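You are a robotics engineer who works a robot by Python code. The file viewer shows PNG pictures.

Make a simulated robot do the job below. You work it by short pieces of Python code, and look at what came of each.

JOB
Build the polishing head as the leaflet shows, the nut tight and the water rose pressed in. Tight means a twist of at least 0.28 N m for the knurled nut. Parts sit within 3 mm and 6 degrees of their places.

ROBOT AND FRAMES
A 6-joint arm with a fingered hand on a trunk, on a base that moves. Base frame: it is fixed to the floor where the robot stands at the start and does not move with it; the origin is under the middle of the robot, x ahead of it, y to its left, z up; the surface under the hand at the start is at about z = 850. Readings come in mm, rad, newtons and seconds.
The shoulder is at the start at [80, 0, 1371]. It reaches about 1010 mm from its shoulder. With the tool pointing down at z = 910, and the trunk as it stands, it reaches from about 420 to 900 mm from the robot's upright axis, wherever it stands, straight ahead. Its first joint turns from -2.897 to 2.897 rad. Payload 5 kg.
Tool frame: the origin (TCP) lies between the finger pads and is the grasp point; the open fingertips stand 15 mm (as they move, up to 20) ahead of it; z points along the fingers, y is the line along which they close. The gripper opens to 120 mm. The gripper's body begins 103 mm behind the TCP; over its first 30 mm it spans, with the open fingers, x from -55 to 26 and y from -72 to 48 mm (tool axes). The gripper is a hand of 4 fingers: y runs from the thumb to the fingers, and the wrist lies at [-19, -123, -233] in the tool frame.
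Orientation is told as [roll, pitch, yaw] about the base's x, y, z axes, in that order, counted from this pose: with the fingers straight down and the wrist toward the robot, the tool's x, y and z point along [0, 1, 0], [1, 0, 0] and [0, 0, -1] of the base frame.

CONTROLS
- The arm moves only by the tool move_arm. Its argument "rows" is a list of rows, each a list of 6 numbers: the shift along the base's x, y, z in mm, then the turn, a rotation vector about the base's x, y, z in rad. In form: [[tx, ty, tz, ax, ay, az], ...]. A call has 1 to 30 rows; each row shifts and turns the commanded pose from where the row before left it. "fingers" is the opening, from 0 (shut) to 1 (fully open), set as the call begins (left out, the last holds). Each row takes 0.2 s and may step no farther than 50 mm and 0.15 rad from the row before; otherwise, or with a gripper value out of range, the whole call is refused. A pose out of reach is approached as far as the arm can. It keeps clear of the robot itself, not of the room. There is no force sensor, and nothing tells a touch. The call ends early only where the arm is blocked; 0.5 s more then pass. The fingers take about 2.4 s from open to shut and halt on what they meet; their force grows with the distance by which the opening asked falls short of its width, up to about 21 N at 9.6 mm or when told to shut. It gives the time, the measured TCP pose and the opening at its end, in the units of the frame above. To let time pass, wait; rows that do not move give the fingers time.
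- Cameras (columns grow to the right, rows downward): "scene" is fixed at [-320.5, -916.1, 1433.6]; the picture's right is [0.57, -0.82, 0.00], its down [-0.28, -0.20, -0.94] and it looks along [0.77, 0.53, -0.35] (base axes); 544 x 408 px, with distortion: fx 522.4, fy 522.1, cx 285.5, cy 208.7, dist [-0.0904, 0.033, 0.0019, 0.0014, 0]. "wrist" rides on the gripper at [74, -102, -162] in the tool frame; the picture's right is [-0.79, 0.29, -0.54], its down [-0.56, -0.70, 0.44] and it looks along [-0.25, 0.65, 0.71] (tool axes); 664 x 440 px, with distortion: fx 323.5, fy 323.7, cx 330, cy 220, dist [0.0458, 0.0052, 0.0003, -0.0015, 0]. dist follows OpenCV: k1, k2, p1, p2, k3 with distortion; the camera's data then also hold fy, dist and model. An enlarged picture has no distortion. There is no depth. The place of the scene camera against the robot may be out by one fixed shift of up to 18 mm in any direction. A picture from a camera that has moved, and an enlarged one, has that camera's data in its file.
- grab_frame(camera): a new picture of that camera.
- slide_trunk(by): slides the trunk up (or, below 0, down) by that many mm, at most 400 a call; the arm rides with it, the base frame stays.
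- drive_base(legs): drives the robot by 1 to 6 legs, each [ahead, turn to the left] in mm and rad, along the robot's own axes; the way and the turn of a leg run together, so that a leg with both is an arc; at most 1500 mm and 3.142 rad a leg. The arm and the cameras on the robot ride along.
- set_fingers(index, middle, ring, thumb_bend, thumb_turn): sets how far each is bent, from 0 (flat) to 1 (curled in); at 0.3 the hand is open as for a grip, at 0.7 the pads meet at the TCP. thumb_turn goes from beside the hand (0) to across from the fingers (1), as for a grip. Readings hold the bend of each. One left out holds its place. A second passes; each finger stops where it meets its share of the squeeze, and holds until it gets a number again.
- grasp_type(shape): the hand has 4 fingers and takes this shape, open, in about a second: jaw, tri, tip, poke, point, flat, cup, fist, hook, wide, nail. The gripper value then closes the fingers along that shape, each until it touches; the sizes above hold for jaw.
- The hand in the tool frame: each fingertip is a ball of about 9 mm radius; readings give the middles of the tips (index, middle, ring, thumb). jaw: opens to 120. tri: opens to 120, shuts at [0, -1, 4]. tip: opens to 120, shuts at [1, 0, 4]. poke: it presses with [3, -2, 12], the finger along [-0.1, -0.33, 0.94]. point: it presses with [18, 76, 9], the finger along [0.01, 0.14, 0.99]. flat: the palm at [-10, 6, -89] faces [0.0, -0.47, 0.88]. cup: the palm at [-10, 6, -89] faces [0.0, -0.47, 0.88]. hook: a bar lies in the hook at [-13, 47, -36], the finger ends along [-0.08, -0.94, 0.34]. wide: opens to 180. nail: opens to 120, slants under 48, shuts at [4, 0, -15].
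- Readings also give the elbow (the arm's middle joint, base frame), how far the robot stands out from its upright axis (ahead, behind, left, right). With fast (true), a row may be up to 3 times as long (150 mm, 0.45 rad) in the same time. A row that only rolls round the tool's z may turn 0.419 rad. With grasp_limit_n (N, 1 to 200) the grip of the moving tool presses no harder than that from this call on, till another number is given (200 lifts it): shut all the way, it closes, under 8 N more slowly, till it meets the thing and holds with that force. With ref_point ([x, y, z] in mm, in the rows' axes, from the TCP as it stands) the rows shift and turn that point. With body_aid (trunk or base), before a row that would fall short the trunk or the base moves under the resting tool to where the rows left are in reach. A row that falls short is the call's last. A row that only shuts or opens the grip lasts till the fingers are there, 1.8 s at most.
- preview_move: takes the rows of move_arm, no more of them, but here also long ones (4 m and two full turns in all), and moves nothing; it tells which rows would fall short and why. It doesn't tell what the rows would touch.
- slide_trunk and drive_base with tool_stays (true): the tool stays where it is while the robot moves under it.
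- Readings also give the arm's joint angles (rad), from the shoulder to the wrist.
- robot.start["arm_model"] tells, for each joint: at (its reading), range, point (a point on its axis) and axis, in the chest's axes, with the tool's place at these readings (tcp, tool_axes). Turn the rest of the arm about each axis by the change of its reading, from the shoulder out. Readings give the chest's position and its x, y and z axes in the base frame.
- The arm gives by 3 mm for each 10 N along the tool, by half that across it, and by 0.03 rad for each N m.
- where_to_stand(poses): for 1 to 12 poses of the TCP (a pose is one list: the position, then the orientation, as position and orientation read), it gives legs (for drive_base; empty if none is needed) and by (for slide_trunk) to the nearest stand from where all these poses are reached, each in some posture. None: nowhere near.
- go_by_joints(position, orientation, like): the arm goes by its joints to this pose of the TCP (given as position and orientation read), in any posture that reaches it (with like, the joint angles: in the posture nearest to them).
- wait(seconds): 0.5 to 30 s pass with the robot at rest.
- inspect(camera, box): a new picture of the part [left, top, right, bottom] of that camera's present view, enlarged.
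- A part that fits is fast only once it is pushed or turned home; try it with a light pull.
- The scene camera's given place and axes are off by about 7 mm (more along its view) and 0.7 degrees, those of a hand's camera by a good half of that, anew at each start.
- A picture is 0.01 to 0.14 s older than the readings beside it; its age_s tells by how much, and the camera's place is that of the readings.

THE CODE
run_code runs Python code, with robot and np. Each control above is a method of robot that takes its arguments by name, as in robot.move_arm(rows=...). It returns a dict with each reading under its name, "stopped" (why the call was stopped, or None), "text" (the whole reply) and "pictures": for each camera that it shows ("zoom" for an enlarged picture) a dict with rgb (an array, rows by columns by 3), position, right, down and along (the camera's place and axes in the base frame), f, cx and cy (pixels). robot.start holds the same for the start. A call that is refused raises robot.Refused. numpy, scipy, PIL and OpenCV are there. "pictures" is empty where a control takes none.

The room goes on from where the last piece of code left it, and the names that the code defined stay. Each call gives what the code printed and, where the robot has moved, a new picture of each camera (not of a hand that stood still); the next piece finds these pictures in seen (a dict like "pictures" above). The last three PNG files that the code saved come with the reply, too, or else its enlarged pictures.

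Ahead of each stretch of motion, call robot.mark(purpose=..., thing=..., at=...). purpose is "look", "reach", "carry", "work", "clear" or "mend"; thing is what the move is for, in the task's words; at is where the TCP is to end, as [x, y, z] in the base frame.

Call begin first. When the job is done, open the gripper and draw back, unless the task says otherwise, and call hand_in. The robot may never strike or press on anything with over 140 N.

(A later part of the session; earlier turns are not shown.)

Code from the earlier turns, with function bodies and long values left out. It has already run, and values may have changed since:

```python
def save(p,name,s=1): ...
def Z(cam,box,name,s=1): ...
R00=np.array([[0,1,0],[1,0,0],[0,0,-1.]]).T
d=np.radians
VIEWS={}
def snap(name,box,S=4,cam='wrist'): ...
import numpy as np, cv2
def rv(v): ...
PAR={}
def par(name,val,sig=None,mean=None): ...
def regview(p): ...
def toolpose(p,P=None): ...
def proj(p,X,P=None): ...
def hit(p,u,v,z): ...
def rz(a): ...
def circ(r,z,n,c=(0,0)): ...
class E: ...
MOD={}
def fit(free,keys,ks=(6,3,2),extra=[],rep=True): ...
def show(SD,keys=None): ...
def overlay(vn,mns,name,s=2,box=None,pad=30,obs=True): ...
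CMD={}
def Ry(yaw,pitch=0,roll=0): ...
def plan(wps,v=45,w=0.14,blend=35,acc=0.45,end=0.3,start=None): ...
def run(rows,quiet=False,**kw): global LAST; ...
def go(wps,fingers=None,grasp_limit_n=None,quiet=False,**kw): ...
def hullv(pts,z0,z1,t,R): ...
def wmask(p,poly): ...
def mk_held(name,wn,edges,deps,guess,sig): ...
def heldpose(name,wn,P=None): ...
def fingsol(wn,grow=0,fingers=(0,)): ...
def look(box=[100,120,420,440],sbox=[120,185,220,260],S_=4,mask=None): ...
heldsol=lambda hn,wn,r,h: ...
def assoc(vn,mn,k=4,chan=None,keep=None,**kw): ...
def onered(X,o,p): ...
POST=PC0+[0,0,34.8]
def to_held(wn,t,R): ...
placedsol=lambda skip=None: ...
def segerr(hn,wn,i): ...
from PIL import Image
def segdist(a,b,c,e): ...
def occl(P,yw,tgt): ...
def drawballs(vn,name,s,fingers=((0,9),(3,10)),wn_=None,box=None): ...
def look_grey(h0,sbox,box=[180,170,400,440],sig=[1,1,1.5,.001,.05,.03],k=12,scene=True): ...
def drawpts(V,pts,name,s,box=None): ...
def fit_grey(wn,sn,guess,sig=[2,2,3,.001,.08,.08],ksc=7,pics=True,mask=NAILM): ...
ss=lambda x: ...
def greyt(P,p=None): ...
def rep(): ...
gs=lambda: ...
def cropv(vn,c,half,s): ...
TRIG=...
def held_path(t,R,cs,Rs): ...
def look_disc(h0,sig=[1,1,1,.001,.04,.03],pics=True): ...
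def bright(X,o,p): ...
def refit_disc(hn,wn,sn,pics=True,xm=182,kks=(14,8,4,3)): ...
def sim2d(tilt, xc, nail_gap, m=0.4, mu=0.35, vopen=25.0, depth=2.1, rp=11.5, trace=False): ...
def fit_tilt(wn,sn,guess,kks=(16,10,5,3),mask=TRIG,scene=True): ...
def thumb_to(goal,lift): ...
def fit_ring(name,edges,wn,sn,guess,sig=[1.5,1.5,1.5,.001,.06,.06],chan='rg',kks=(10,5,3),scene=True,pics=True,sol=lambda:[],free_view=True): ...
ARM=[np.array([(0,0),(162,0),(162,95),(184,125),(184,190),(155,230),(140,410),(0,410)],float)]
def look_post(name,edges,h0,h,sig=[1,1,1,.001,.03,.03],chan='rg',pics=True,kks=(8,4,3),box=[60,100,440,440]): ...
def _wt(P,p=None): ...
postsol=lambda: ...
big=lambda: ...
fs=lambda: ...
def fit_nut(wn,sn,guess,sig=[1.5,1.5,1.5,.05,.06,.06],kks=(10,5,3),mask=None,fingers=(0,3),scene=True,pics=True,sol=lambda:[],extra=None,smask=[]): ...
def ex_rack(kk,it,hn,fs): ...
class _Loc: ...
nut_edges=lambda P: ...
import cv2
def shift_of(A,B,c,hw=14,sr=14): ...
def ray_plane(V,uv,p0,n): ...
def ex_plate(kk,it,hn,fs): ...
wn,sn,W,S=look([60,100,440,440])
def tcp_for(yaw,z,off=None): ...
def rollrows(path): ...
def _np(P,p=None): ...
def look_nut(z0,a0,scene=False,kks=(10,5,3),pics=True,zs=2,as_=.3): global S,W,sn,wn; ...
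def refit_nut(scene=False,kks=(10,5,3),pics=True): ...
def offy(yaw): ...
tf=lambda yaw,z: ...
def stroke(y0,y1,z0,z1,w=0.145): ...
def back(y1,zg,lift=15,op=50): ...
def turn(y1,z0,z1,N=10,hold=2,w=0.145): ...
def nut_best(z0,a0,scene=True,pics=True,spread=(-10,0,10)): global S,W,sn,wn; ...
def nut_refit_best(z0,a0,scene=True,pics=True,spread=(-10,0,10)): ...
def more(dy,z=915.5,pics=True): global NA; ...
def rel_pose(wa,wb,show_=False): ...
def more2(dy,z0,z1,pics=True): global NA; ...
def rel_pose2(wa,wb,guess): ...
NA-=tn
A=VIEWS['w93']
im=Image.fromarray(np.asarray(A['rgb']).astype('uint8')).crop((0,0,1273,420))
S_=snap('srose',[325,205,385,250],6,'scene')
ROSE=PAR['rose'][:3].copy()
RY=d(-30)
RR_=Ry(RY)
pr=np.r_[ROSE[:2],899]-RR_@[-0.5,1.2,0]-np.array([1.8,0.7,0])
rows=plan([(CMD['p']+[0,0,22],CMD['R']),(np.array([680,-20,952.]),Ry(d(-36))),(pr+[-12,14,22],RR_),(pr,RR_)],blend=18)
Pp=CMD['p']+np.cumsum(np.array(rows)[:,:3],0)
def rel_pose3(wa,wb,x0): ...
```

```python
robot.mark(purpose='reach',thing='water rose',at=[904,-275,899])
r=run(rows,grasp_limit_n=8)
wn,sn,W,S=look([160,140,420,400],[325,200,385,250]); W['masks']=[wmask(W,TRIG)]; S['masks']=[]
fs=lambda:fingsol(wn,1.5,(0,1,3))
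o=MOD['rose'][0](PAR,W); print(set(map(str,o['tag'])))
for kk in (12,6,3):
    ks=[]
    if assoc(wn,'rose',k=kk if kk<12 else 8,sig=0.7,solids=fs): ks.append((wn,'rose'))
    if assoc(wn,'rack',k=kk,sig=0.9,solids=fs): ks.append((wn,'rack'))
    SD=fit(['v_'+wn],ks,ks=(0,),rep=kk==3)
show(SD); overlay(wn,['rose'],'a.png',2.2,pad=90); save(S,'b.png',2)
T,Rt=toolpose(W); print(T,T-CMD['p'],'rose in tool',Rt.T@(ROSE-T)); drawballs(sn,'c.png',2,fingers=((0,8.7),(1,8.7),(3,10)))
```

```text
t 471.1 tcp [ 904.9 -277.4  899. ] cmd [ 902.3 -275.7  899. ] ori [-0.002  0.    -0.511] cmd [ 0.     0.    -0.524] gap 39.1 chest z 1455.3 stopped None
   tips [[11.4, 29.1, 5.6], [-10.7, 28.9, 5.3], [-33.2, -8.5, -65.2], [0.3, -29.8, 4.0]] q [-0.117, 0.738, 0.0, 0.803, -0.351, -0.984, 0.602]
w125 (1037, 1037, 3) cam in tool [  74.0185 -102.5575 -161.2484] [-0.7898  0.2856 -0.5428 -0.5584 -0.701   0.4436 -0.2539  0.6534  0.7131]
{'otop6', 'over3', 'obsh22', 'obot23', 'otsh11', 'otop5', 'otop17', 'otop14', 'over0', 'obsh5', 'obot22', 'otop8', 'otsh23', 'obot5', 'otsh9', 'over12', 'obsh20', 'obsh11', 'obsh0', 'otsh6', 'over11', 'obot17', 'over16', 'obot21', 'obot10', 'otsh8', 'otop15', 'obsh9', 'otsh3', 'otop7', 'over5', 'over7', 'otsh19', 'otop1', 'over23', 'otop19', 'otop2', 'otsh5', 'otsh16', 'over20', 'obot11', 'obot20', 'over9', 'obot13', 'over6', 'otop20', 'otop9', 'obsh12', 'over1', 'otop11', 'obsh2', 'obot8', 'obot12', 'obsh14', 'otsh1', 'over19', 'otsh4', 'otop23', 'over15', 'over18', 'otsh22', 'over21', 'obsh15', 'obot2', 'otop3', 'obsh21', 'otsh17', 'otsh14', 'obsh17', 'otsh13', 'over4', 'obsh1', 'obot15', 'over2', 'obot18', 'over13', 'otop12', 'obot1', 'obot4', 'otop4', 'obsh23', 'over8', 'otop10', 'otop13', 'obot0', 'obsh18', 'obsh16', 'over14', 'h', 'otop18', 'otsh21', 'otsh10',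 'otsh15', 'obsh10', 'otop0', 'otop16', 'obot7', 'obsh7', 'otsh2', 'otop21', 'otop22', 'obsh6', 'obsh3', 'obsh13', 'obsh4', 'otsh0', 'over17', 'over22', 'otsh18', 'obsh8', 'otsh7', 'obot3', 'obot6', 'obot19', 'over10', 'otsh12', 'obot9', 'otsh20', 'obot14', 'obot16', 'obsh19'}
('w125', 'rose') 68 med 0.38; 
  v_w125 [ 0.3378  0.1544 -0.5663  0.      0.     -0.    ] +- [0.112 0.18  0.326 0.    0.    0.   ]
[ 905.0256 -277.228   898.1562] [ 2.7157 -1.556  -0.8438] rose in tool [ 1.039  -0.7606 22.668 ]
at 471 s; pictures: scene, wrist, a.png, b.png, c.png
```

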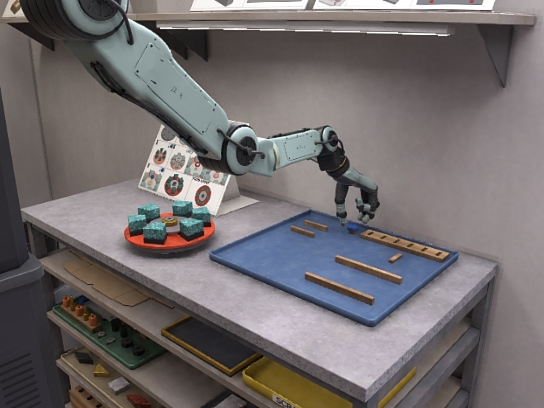

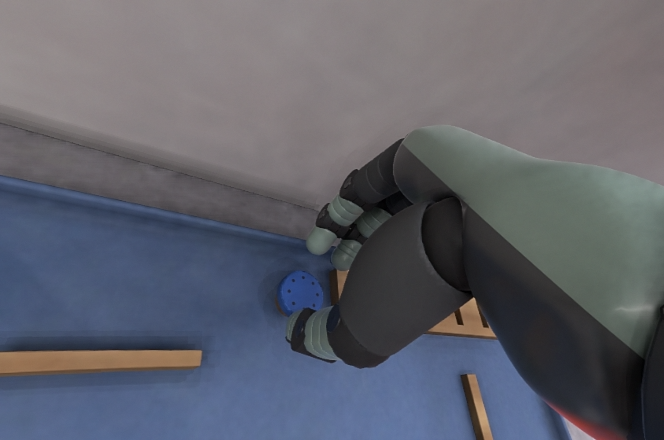

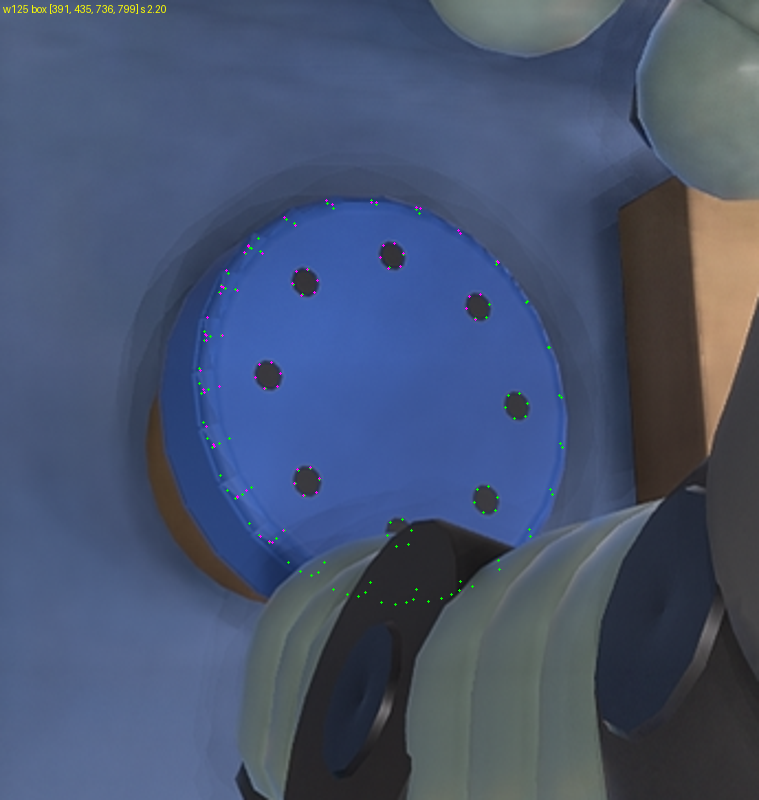

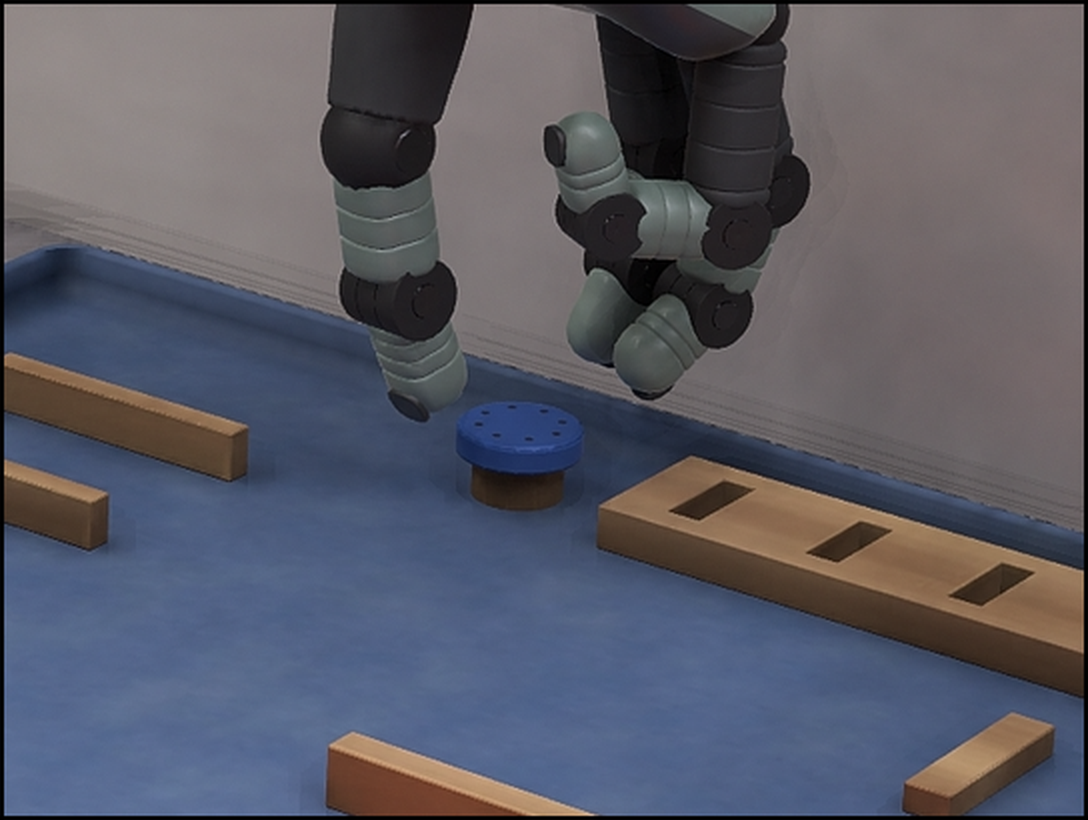

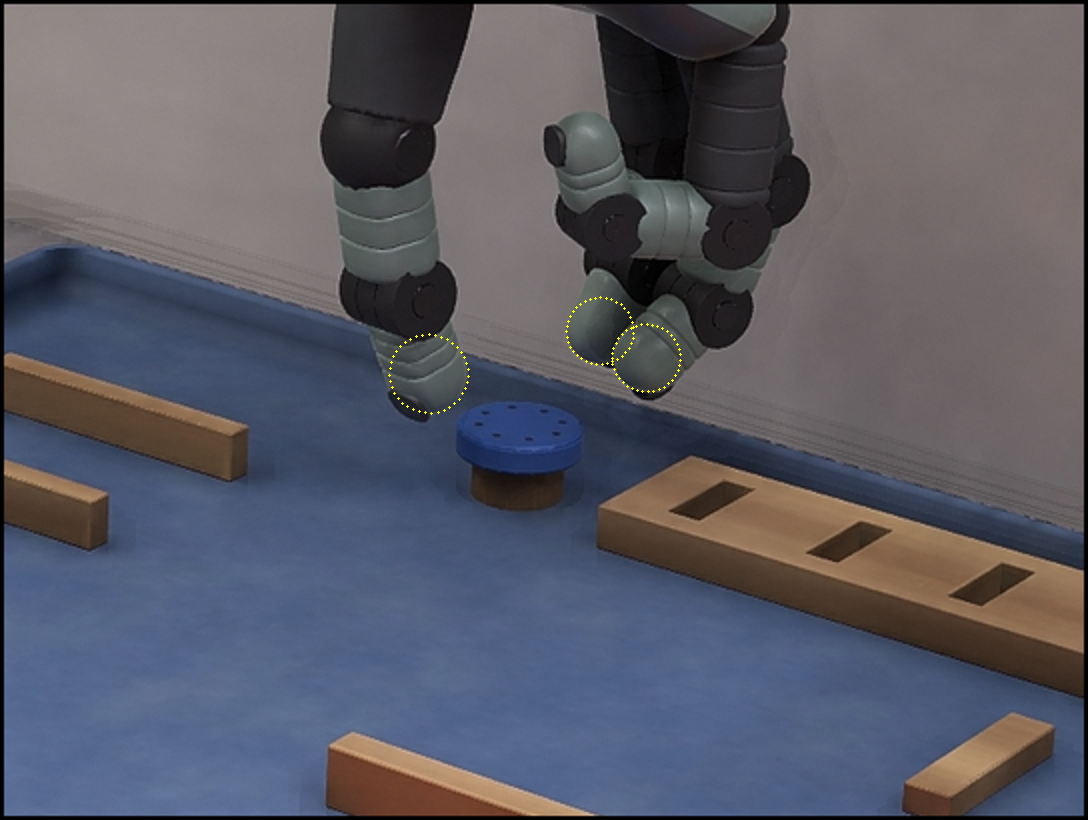

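```python
robot.mark(purpose='reach',thing='water rose',at=[904,-275,877])
p=CMD['p']+[-0.9,2.0,0]
r=go([(p+[0,0,-8],RR_),(p+[0,0,-21.2],RR_)],v=12,blend=2)
r=run([[0]*6]*4,fingers=0,grasp_limit_n=8)
par('rosec_d',[15.95,7.0,11.0,1.08,6.0,11.0],[.2,1,.1,.1,1,3])
def rose_edges(P):
    ro,h,rh,rr,rs,ls_=P['rosec_d']; e=E().cyl(ro,-h+0.5,-1.0,48,'o',top=False)
    for i in range(8):
        a=i*np.pi/4; th=np.arange(8)*np.pi/4
        e.poly(np.c_[rh*np.cos(a)+rr*1.06*np.cos(th),rh*np.sin(a)+rr*1.06*np.sin(th)],0,[1]*8,'h%d_'%i,0.2)
    return e
wn,sn,W,S=look([200,180,420,400],[325,200,385,250]); W['masks']=[wmask(W,TRIG)]; S['masks']=[]
hn='hr'+wn; mk_held(hn,wn,rose_edges,['rosec_d'],to_held(wn,ROSE,rz(PAR['rose'][3])),[1.5,1.5,1.5,.05,.04,.04])
overlay(wn,[hn],'a.png',2.2,pad=90); overlay(sn,[hn],'b.png',4,pad=80); print(PAR[hn])
```

```text
t 472.3 tcp [ 903.7 -275.1  878. ] cmd [ 901.4 -273.7  877.8] ori [-0.002 -0.003 -0.512] cmd [ 0.     0.    -0.524] gap 38.8 chest z 1455.3 stopped None
   tips [[11.4, 29.1, 5.6], [-10.7, 28.9, 5.3], [-33.2, -8.5, -65.2], [0.3, -29.8, 4.0]] q [-0.12, 0.752, 0.0, 0.714, -0.374, -0.913, 0.641]
t 474.2 tcp [ 903.8 -275.1  877.5] cmd [ 901.4 -273.7  877.8] ori [-0.002 -0.003 -0.512] cmd [ 0.     0.    -0.524] gap 25.3 chest z 1455.3 stopped None
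   tips [[11.0, 20.0, 5.5], [-11.6, 21.1, 5.1], [-32.7, -5.8, -76.2], [0.9, -22.7, 3.5]] q [-0.12, 0.752, 0.0, 0.712, -0.374, -0.913, 0.641]
w126 (877, 879, 3) cam in tool [  75.1958 -102.5237 -161.459 ] [-0.7886  0.2899 -0.5423 -0.5609 -0.7005  0.4412 -0.2519  0.6521  0.715 ]
[ 1.6959 -0.8891 -1.7043  1.2104  0.002   0.0022]
at 474 s; pictures: scene, wrist, a.png, b.png
```

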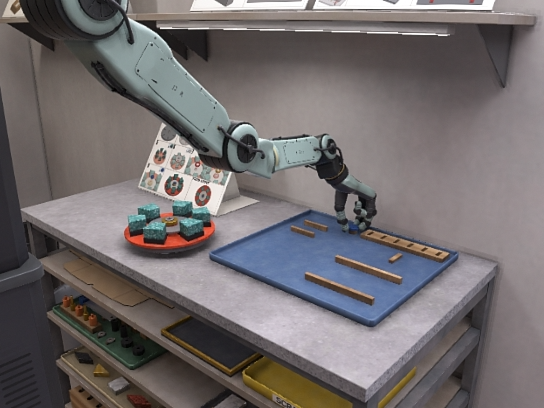

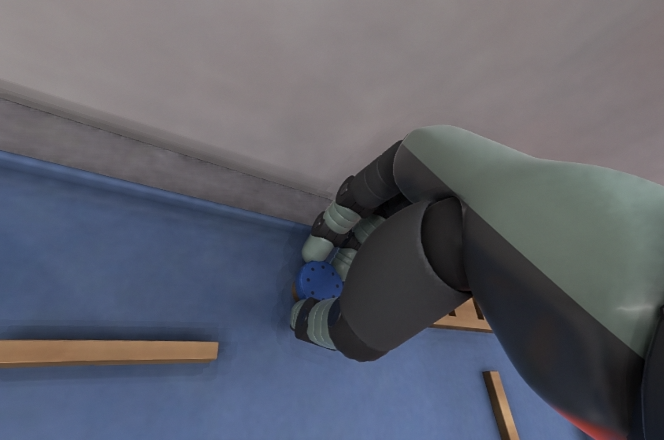

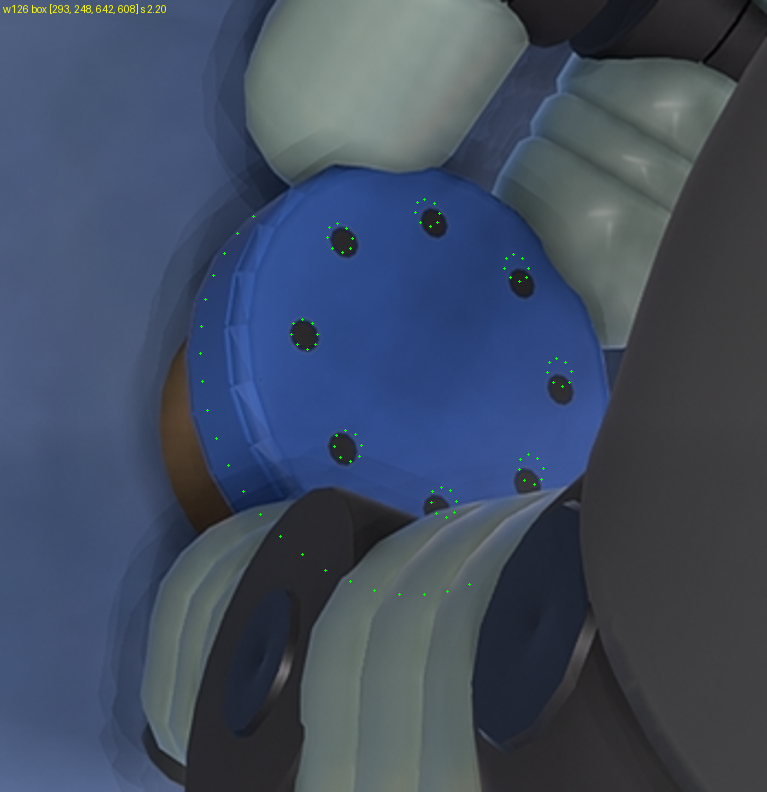

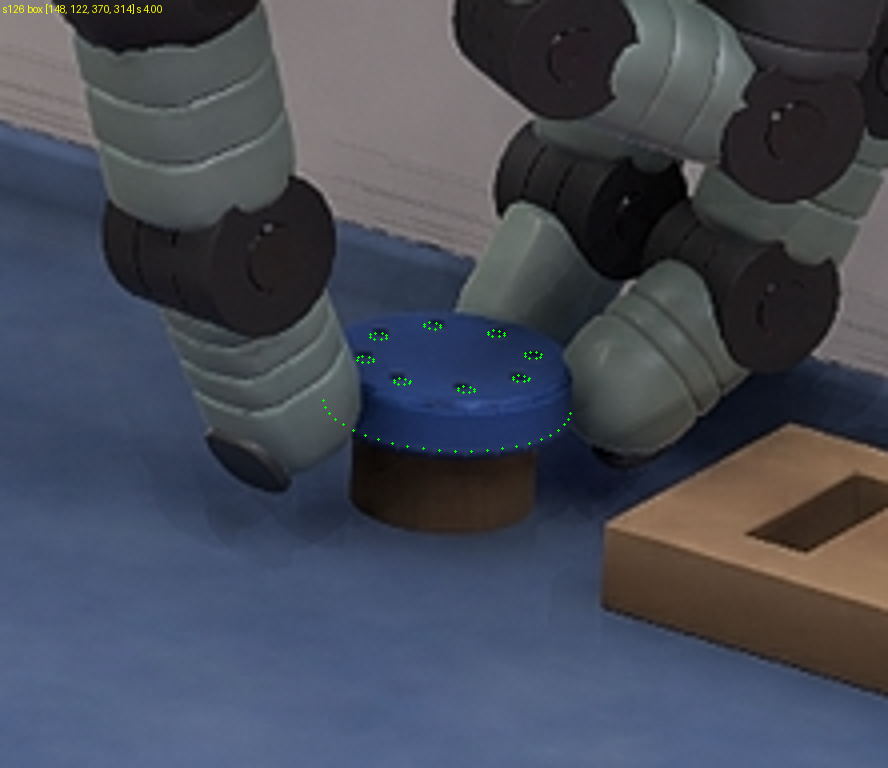

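```python
robot.mark(purpose='carry',thing='water rose',at=[904,-275,902])
h0=PAR[hn].copy()
r=run([[0,0,3,0,0,0],[0,0,6,0,0,0],[0,0,8,0,0,0],[0,0,7,0,0,0]])
wn,sn,W,S=look([200,180,420,400],[325,200,385,250]); W['masks']=[wmask(W,TRIG)]; S['masks']=[]
hn='hr'+wn; mk_held(hn,wn,rose_edges,['rosec_d'],h0,[1.5,1.5,1.5,.1,.06,.06])
overlay(wn,[hn],'a.png',2.2,pad=90); overlay(sn,[hn],'b.png',4,pad=80)
Z('scene',[342,213,364,230],'c.png',1.5)
```

```text
t 475.5 tcp [ 903.3 -275.6  900.8] cmd [ 901.4 -273.7  901.8] ori [-0.002 -0.003 -0.512] cmd [ 0.     0.    -0.524] gap 24.3 chest z 1455.3 stopped None
   tips [[11.0, 20.0, 5.5], [-11.6, 21.1, 5.1], [-32.6, -4.6, -77.9], [-0.1, -22.4, 4.5]] q [-0.119, 0.73, 0.0, 0.827, -0.351, -0.997, 0.6]
w127 (877, 879, 3) cam in tool [  73.6299 -100.6096 -162.3501] [-0.7898  0.2877 -0.5416 -0.5592 -0.7005  0.4433 -0.2519  0.6531  0.7142]
at 475 s; pictures: scene, wrist, a.png, b.png, c.png
```

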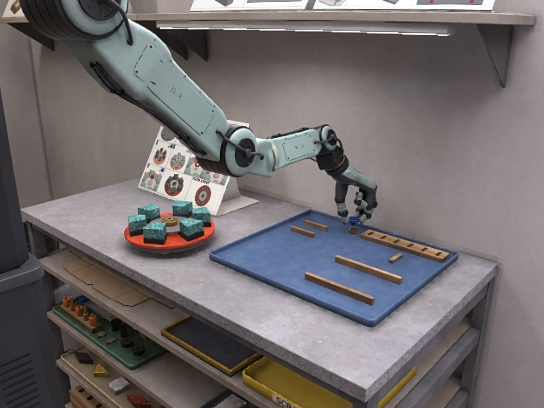

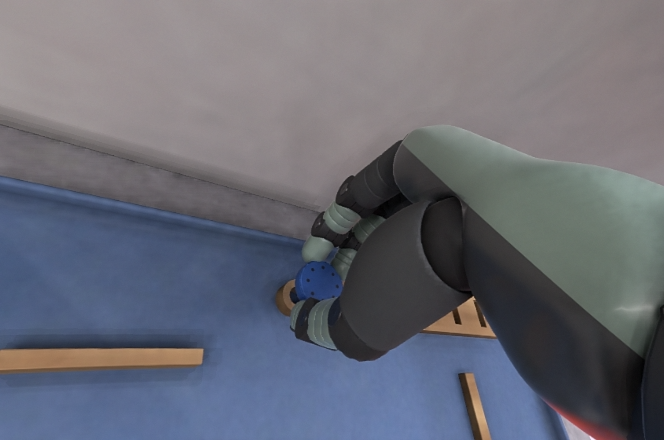

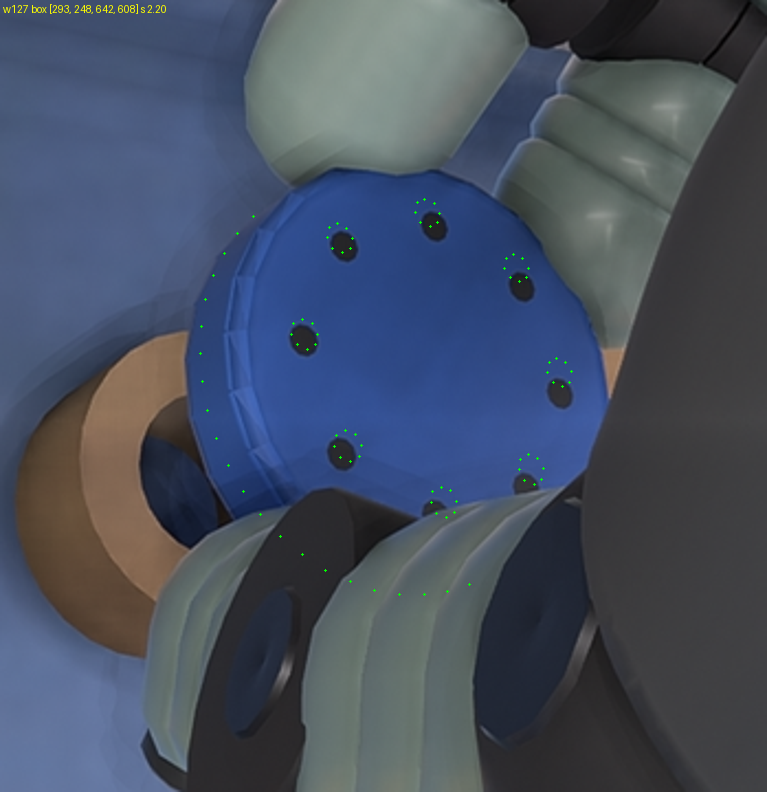

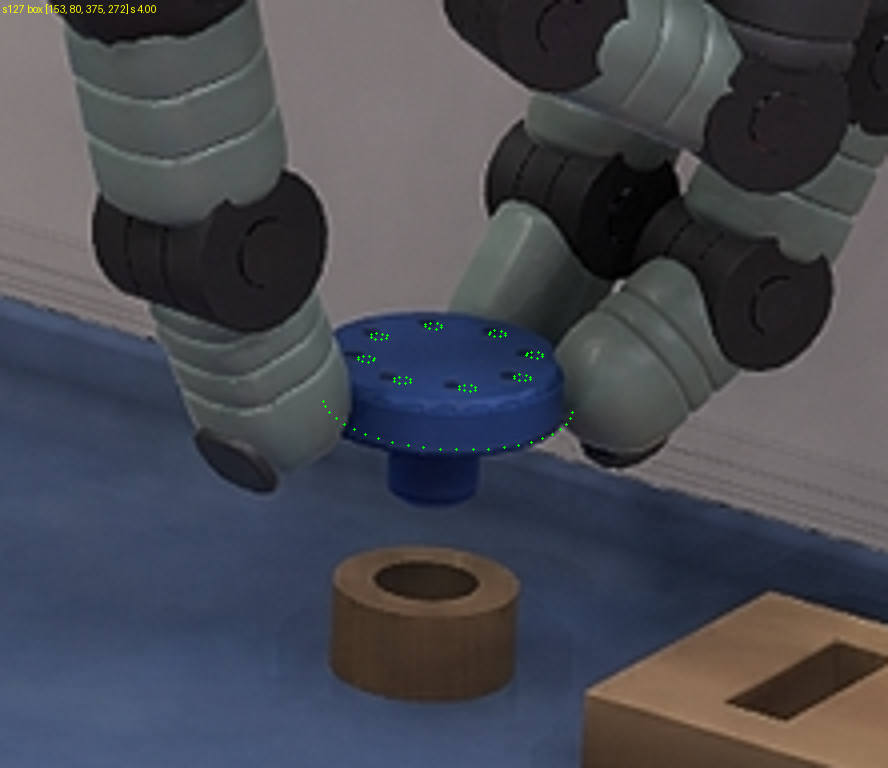

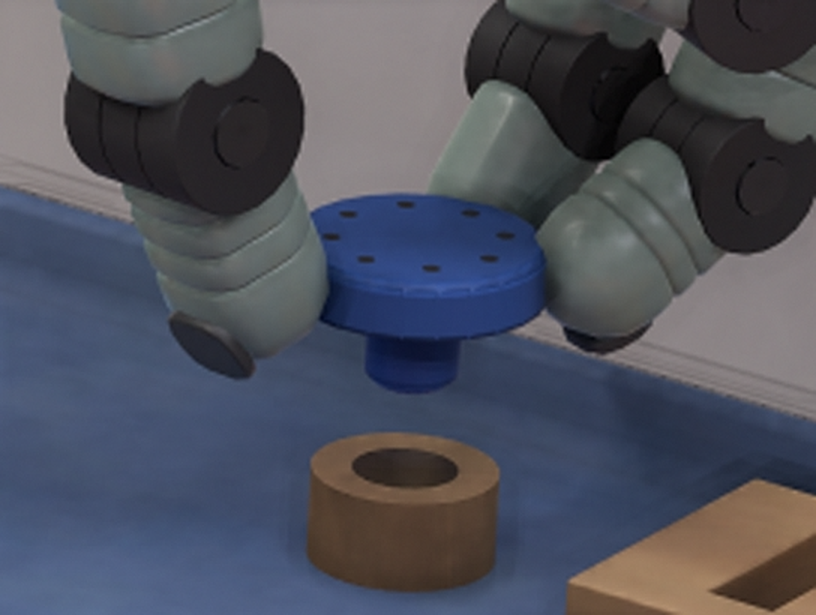

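```python
from scipy.optimize import least_squares as _ls
HOLES=np.array([[11*np.cos(a),11*np.sin(a),0] for a in np.arange(8)*np.pi/4])
def blobs(V,pred,rad,area):
    rgb=np.asarray(V['rgb']).astype(float); B=cv2.GaussianBlur(rgb[...,2]-rgb[...,0],(0,0),0.6); out=[]
    u0,v0=(pred.min(0)-rad*2).astype(int); u1,v1=(pred.max(0)+rad*2).astype(int); sub=B[v0:v1,u0:u1]
    k=int(np.sqrt(area[1])*1.3)|1; cl=cv2.morphologyEx(sub.astype('float32'),cv2.MORPH_CLOSE,np.ones((k,k))); df=cl-sub
    m=((df>0.3*cl)&(cl>25)).astype('uint8'); n,lab,st,ce=cv2.connectedComponentsWithStats(m)
    for i in range(1,n):
        if area[0]<=st[i,4]<=area[1]:
            w=df*cv2.dilate((lab==i).astype('uint8'),np.ones((3,3))); yy,xx=np.indices(w.shape); out.append([(w*xx).sum()/w.sum()+u0,(w*yy).sum()/w.sum()+v0])
    out=np.array(out); pairs=[]
    if not len(out): return pairs
    off=np.median([out[np.argmin(np.hypot(*(out-p).T))]-p for p in pred],0)
    for j,p in enumerate(pred):
        dd=np.hypot(*(out-p-off).T); i=dd.argmin()
        if dd[i]<rad*0.5: pairs.append((j,out[i]))
    return pairs
def fit_rose(wn,sn,h0,sig=(1.5,1.5,1.5,.1,.05,.05),freev=False,pics=True,ws=1/0.2):
    hn='hr'+wn; mk_held(hn,wn,rose_edges,['rosec_d'],h0,list(sig)); W,S=VIEWS[wn],VIEWS[sn]; v0=PAR['v_'+wn].copy()
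    t,R=heldpose(hn,wn); X=HOLES@R.T+t
    pw=blobs(W,proj(W,X),14,(85,260)); ps=blobs(S,proj(S,X),6,(3,45))
    def f(x):
        PAR[hn]=x[:6]
        if freev: PAR['v_'+wn]=np.r_[v0[:3]+x[6:],v0[3:]]
        t,R=heldpose(hn,wn); X=HOLES@R.T+t
        e=[(proj(W,X[[j for j,_ in pw]])-np.array([u for _,u in pw])).ravel()/0.25]
        if ps: e.append((proj(S,X[[j for j,_ in ps]])-np.array([u for _,u in ps])).ravel()*ws)
        return np.r_[np.concatenate(e),(x[:6]-h0)/np.array(sig),x[6:]/1.0]
    s=_ls(f,np.r_[h0,np.zeros(3 if freev else 0)],loss='soft_l1',f_scale=1.5); e=f(s.x); C=np.linalg.inv(s.jac.T@s.jac)
    t,R=heldpose(hn,wn); print(len(pw),len(ps),'res w',np.abs(e[:2*len(pw)]*.25).mean().round(2),'s',np.abs(e[2*len(pw):2*len(pw)+2*len(ps)]/ws).mean().round(2) if ps else None,'h',s.x.round(3),'+-',np.sqrt(np.diag(C)).round(3))
    print('top centre',t.round(2),'tilt deg',np.degrees(R[:2,2]).round(2),'stem tip',(t+R@[0,0,-19.5]).round(2),'T-cmd',(toolpose(W)[0]-CMD['p']).round(2))
    if pics: overlay(wn,[hn],'a.png',2.2,pad=90); overlay(sn,[hn],'b.png',4,pad=80)
    return hn,t,R
PAR['rosec_d'][1]=7.5
def rose_edges(P):
    ro,h,rh,rr,rs,ls_=P['rosec_d']; e=E().cyl(ro,-h+0.5,-1.0,48,'o',top=False).cyl(6.0,-18.5,-h,24,'s',top=False)
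    for i in range(8):
        a=i*np.pi/4; th=np.arange(8)*np.pi/4
        e.poly(np.c_[rh*np.cos(a)+rr*1.06*np.cos(th),rh*np.sin(a)+rr*1.06*np.sin(th)],0,[1]*8,'h%d_'%i,0.2)
    return e
hn,t,R=fit_rose(wn,sn,h0,freev=True); hR=PAR[hn].copy()
```

```text
7 1 res w 0.25 s 0.01 h [ 0.777 -1.255 -1.782  1.156  0.001 -0.006 -0.149  0.937  0.647] +- [0.269 0.17  0.414 0.002 0.005 0.005 0.882 0.579 0.503]
top centre [ 903.83 -276.6   899.84] tilt deg [-0.51  0.24] stem tip [ 904.   -276.68  880.34] T-cmd [ 2.35 -1.45 -0.18]
at 475 s; pictures: a.png, b.png
```

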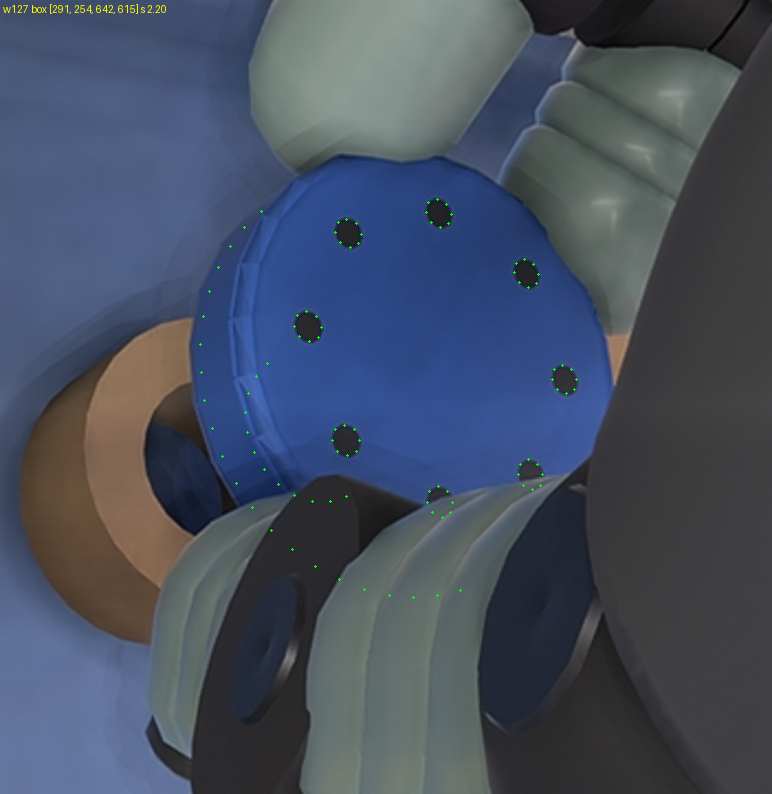

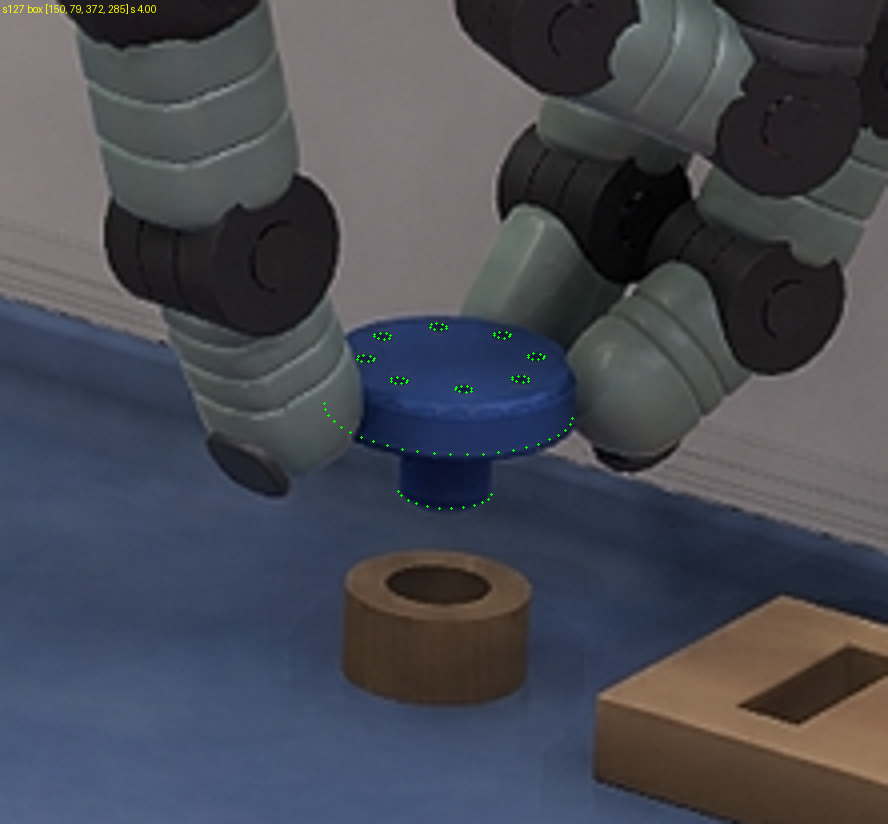

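```python
RP=Ry(d(-25)); Up=RP@R00.T
pact=POST+[0,0,3+19.8]-Up@hR[:3]; pc=pact-np.array([2.9,-0.5,-0.8]); print(pact,pc)
robot.mark(purpose='carry',thing='water rose',at=[round(float(v)) for v in pact])
rows=plan([(np.array([880,-250,915.]),Ry(d(-30))),(np.array([680,-20,962.]),Ry(d(-27))),(np.r_[pc[:2],962],RP),(pc,RP)],v=42,w=0.1,blend=20,acc=0.25,end=0.15)
pv=robot.preview_move(rows=rows)['text']; print(len(rows),pv[:60])
if pv.startswith('every row'):
    r=run(rows)
def blobs(V,pred,rad,area,thr=0.3):
    rgb=np.asarray(V['rgb']).astype(float); B=cv2.GaussianBlur(rgb[...,2]-rgb[...,0],(0,0),0.6); out=[]; thr=0.3 if area[0]>20 else 0.16
    u0,v0=(pred.min(0)-rad*2).astype(int); u1,v1=(pred.max(0)+rad*2).astype(int); sub=B[v0:v1,u0:u1]
    k=int(np.sqrt(area[1])*1.3)|1; cl=cv2.morphologyEx(sub.astype('float32'),cv2.MORPH_CLOSE,np.ones((k,k))); df=cl-sub
    m=((df>thr*cl)&(cl>25)).astype('uint8'); n,lab,st,ce=cv2.connectedComponentsWithStats(m)
    for i in range(1,n):
        if area[0]<=st[i,4]<=area[1]:
            w=df*cv2.dilate((lab==i).astype('uint8'),np.ones((3,3))); yy,xx=np.indices(w.shape); out.append([(w*xx).sum()/w.sum()+u0,(w*yy).sum()/w.sum()+v0])
    out=np.array(out); pairs=[]
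    if not len(out): return pairs
    off=np.median([out[np.argmin(np.hypot(*(out-p).T))]-p for p in pred],0)
    for j,p in enumerate(pred):
        dd=np.hypot(*(out-p-off).T); i=dd.argmin()
        if dd[i]<rad*0.5: pairs.append((j,out[i]))
    return pairs
def look_rose(h0,sig=(.7,.7,.7,.05,.03,.03)):
    global wn,sn,W,S
    wn,sn,W,S=look([60,100,440,440]); W['masks']=[wmask(W,TRIG)]; S['masks']=ARM
    hn='hr'+wn; mk_held(hn,wn,rose_edges,['rosec_d'],h0,list(sig))
    big=lambda:[(V-V.mean(0))*1.08+V.mean(0) for V in placedsol()]; fs=lambda:fingsol(wn,1.5,(0,1,3))
    hs=lambda:heldsol(hn,wn,17,8.5); ns=lambda:[hullv(circ(23,0,24)[0][:,:2],-10,0.3,PAR['nutp'][:3],np.eye(3))]
    for it,kk in enumerate((8,4,3)):
        ks=[]
        if assoc(wn,'greyt',k=kk+2,tags=['otop'],sig=0.6,solids=lambda:fs()+big()+hs()+ns(),keep=bright): ks.append((wn,'greyt'))
        if assoc(wn,'red2',k=kk,tags=['otop'],chan='rg' if it==0 else None,solids=lambda:big()+gs()+fs(),sig=0.9,keep=onered): ks.append((wn,'red2'))
        if assoc(wn,'nutp',k=kk,sil=True,sig=0.9,solids=lambda:fs()+placedsol()+hs()+postsol()): ks.append((wn,'nutp'))
        SD=fit(['v_'+wn],ks,ks=(0,),rep=it==2)
    hn,t,R=fit_rose(wn,sn,h0,sig,pics=False); b=t+R@[0,0,-19.8]; print('stem tip - post top',(b-POST).round(2),'cap top - post top',(t-POST).round(2))
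    overlay(wn,[hn,'nutp','ptop'],'a.png',1.8,pad=60); overlay(sn,[hn,'ptop'],'b.png',4.5,pad=50)
    return hn,t,R,b
PAR['nutp'][:]=[576.1,103.7,910.95,d(-1433),0,0]; PAR['rosec_d'][1]=8.0
hn,t,R,b=look_rose(hR)
Z('scene',[158,203,184,223],'c.png',1.5)
```

```text
[575.8087 104.9706 938.8869] [572.9087 105.4706 939.6869]
17 every row is in reach
fingertips at the last pose, as now be
t 479.4 tcp [577.1 104.9 940.4] cmd [572.9 105.5 939.7] ori [-0.006  0.004 -0.423] cmd [ 0.     0.    -0.436] gap 24.3 chest z 1455.3 stopped None
   tips [[11.0, 20.0, 5.5], [-11.6, 21.1, 5.1], [-32.6, -4.6, -77.9], [-0.1, -22.4, 4.5]] q [-0.991, 0.272, 0.0, 1.707, -0.621, -1.735, 1.094]
w128 (1355, 1508, 3) cam in tool [  73.0073 -101.6095 -161.3358] [-0.79    0.2869 -0.5419 -0.5586 -0.701   0.4432 -0.2527  0.6529  0.7141]
('w128', 'greyt') 22 med 0.10; ('w128', 'red2') 26 med 0.58; ('w128', 'nutp') 24 med 0.28; 
7 8 res w 0.31 s 0.22 h [ 0.408 -0.758 -1.188  1.15   0.001 -0.001] +- [0.028 0.022 0.041 0.002 0.004 0.003]
top centre [576.83 103.65 938.14] tilt deg [0.19 0.14] stem tip [576.77 103.61 918.64] T-cmd [ 3.87 -0.95 -0.36]
stem tip - post top [0.79 0.1  4.03] cap top - post top [ 0.85  0.15 23.83]
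at 479 s; pictures: scene, wrist, a.png, b.png, c.png
```

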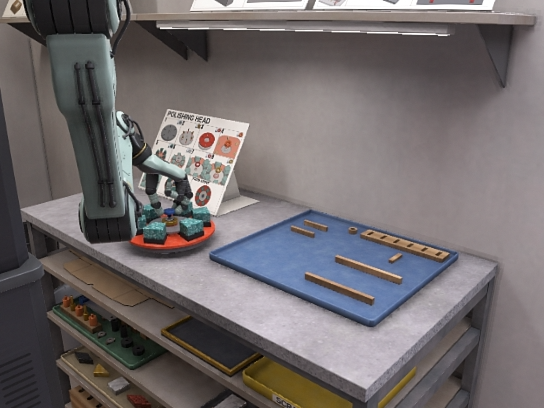

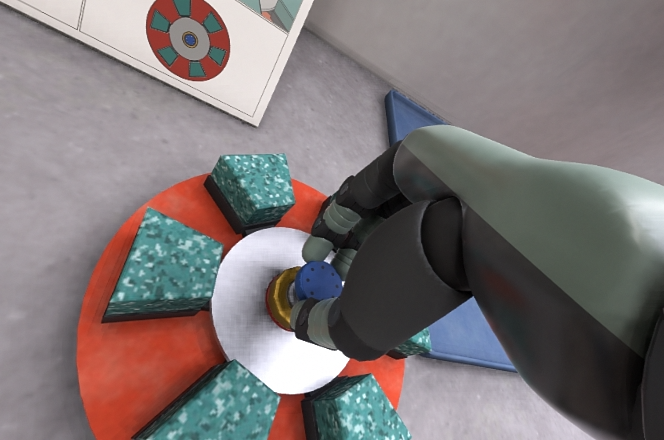

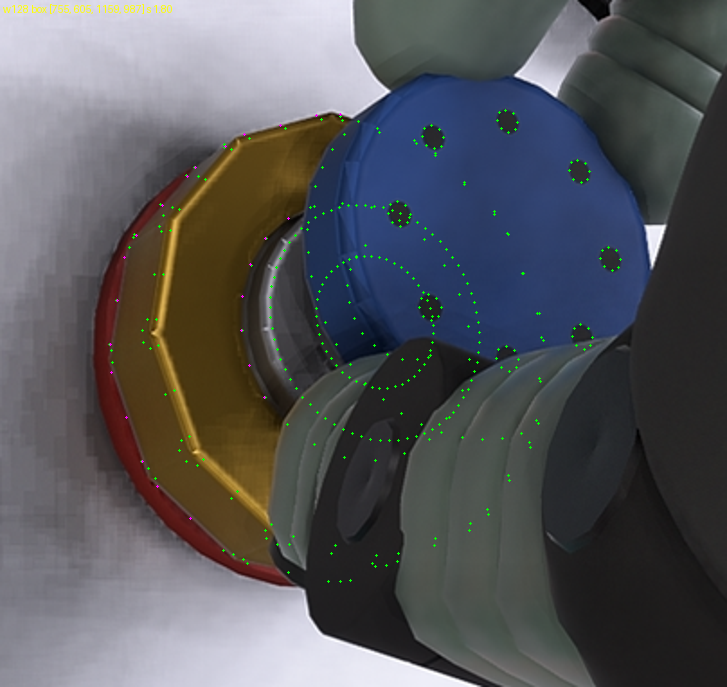

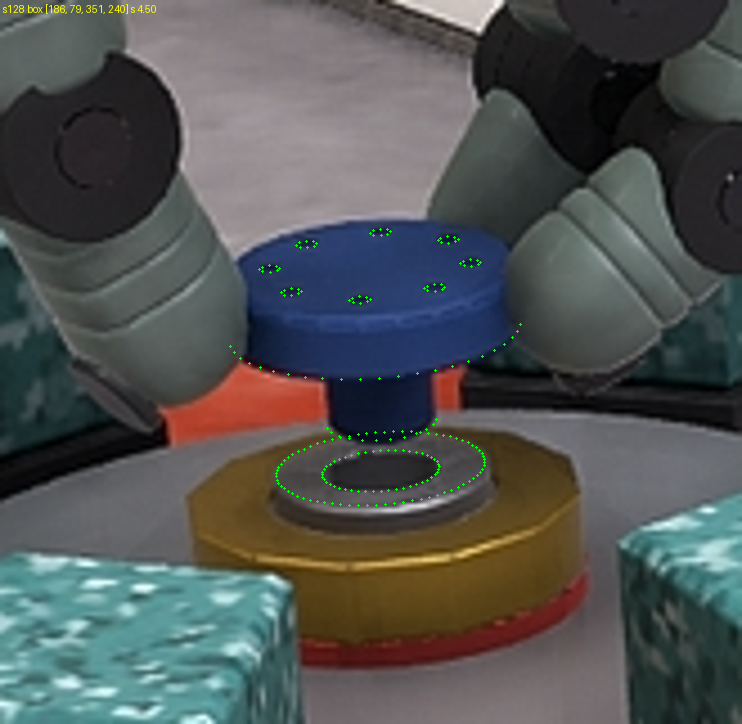

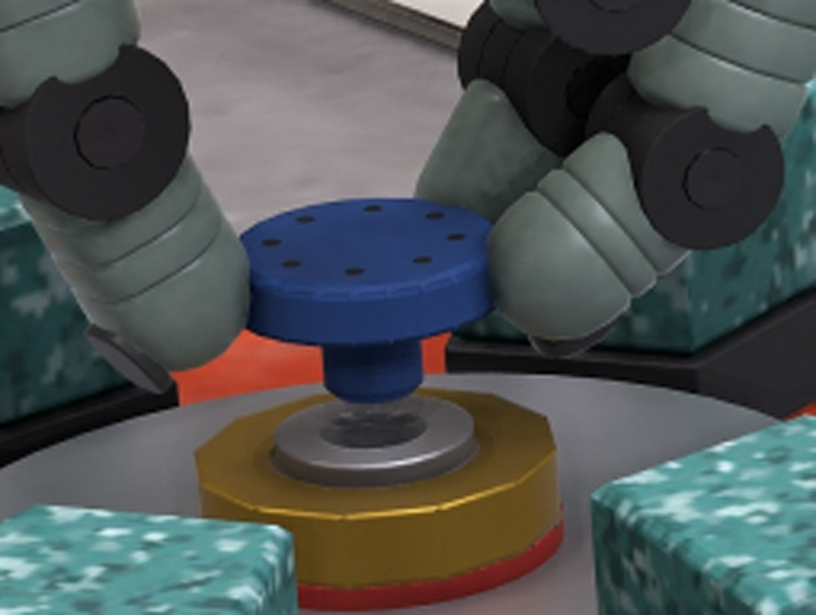

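```python
p=CMD['p']+[-0.65,0,0]
robot.mark(purpose='carry',thing='water rose',at=[576,104,929])
r=go([(p+[0,0,-2],RP),(p+[0,0,-10],RP)],v=4,blend=0.5)
h0=PAR[hn].copy(); hn,t,R,b=look_rose(h0,(.7,.7,1.5,.05,.05,.05))
Z('scene',[158,203,184,223],'c.png',1.5)
```

```text
t 480.5 tcp [575.  104.5 930. ] cmd [572.3 105.5 929.7] ori [-0.003  0.004 -0.424] cmd [ 0.     0.    -0.436] gap 23.9 chest z 1455.3 stopped None
   tips [[12.0, 20.1, 5.5], [-10.5, 20.8, 6.1], [-32.6, -4.6, -77.9], [0.0, -22.9, 3.3]] q [-0.995, 0.264, 0.0, 1.693, -0.621, -1.716, 1.112]
w129 (1355, 1508, 3) cam in tool [  74.3502 -102.2287 -161.5162] [-0.7883  0.288  -0.5437 -0.5609 -0.6996  0.4426 -0.2529  0.6539  0.7131]
('w129', 'greyt') 21 med 0.18; ('w129', 'red2') 26 med 0.59; ('w129', 'nutp') 20 med 0.14; 
7 8 res w 0.21 s 0.18 h [ 0.702 -0.723 -1.337  1.171  0.021  0.003] +- [0.026 0.021 0.037 0.002 0.003 0.003]
top centre [575.54 103.43 928.76] tilt deg [-0.13 -1.02] stem tip [575.58 103.77 909.26] T-cmd [ 2.94 -1.09  0.41]
stem tip - post top [-0.4   0.27 -5.34] cap top - post top [-0.44 -0.08 14.45]
at 481 s; pictures: scene, wrist, a.png, b.png, c.png
```

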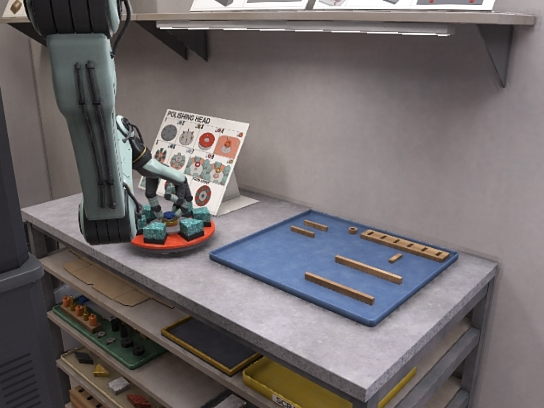

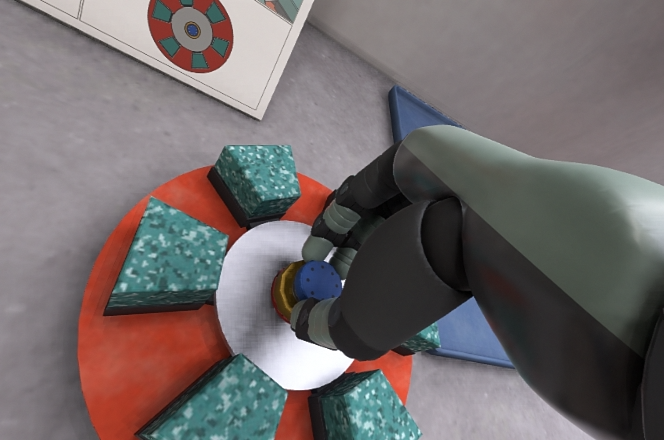

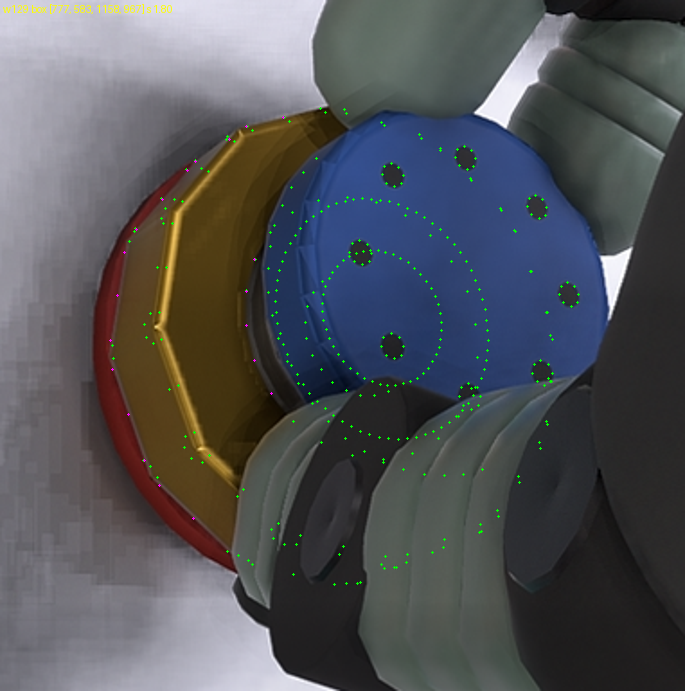

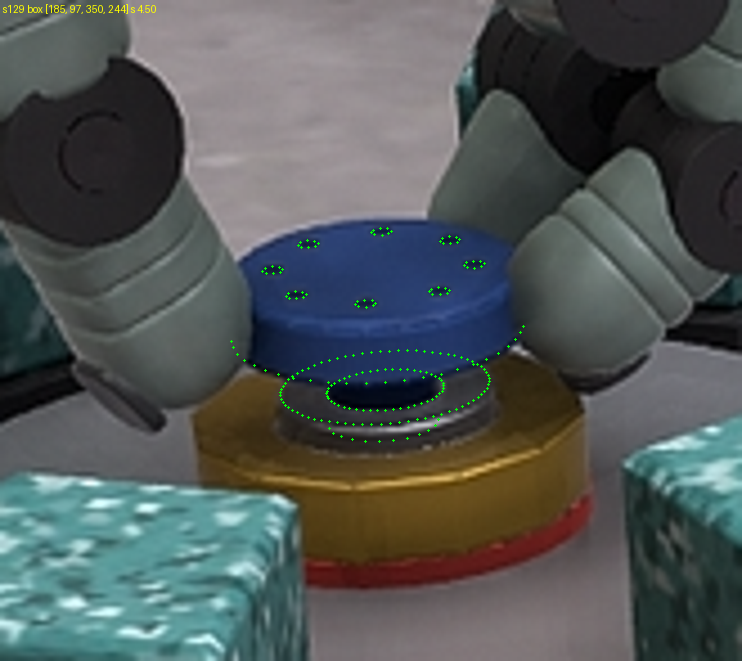

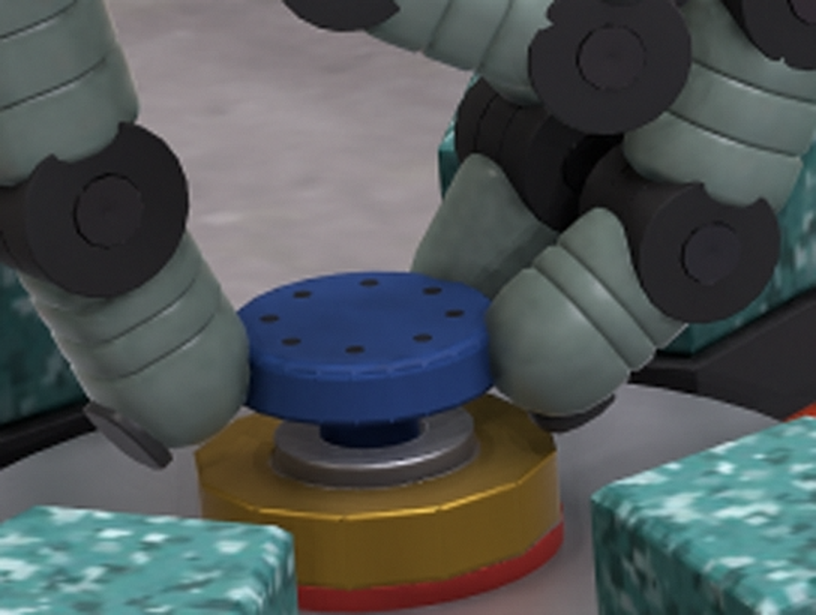

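```python
r=go([(CMD['p']+[0.4,0.1,-4.5],RP)],v=3)
h0=PAR[hn].copy(); hn,t,R,b=look_rose(h0,(.7,.7,2,.05,.05,.05))
Z('scene',[158,203,184,223],'c.png',1.5)
```

```text
t 481.4 tcp [575.8 103.7 926.7] cmd [572.7 105.6 925.2] ori [-0.003  0.002 -0.424] cmd [ 0.     0.    -0.436] gap 23.9 chest z 1455.4 stopped None
   tips [[12.0, 20.1, 5.5], [-10.5, 20.8, 6.1], [-32.6, -4.6, -77.9], [0.0, -22.9, 4.0]] q [-0.995, 0.262, 0.0, 1.681, -0.62, -1.705, 1.119]
w130 (1355, 1508, 3) cam in tool [  74.731  -102.5179 -162.0202] [-0.7884  0.2892 -0.543  -0.5612 -0.6995  0.4423 -0.2519  0.6535  0.7138]
('w130', 'greyt') 19 med 0.14; ('w130', 'red2') 25 med 0.59; ('w130', 'nutp') 13 med 0.20; 
7 8 res w 0.2 s 0.18 h [ 0.609 -0.708 -1.337  1.168  0.017  0.005] +- [0.026 0.021 0.037 0.002 0.003 0.003]
top centre [575.69 103.63 924.75] tilt deg [ 0.01 -0.87] stem tip [575.69 103.92 905.25] T-cmd [ 2.77 -1.04  0.9 ]
stem tip - post top [-0.3   0.42 -9.36] cap top - post top [-0.29  0.12 10.44]
at 481 s; pictures: scene, wrist, a.png, b.png, c.png
```

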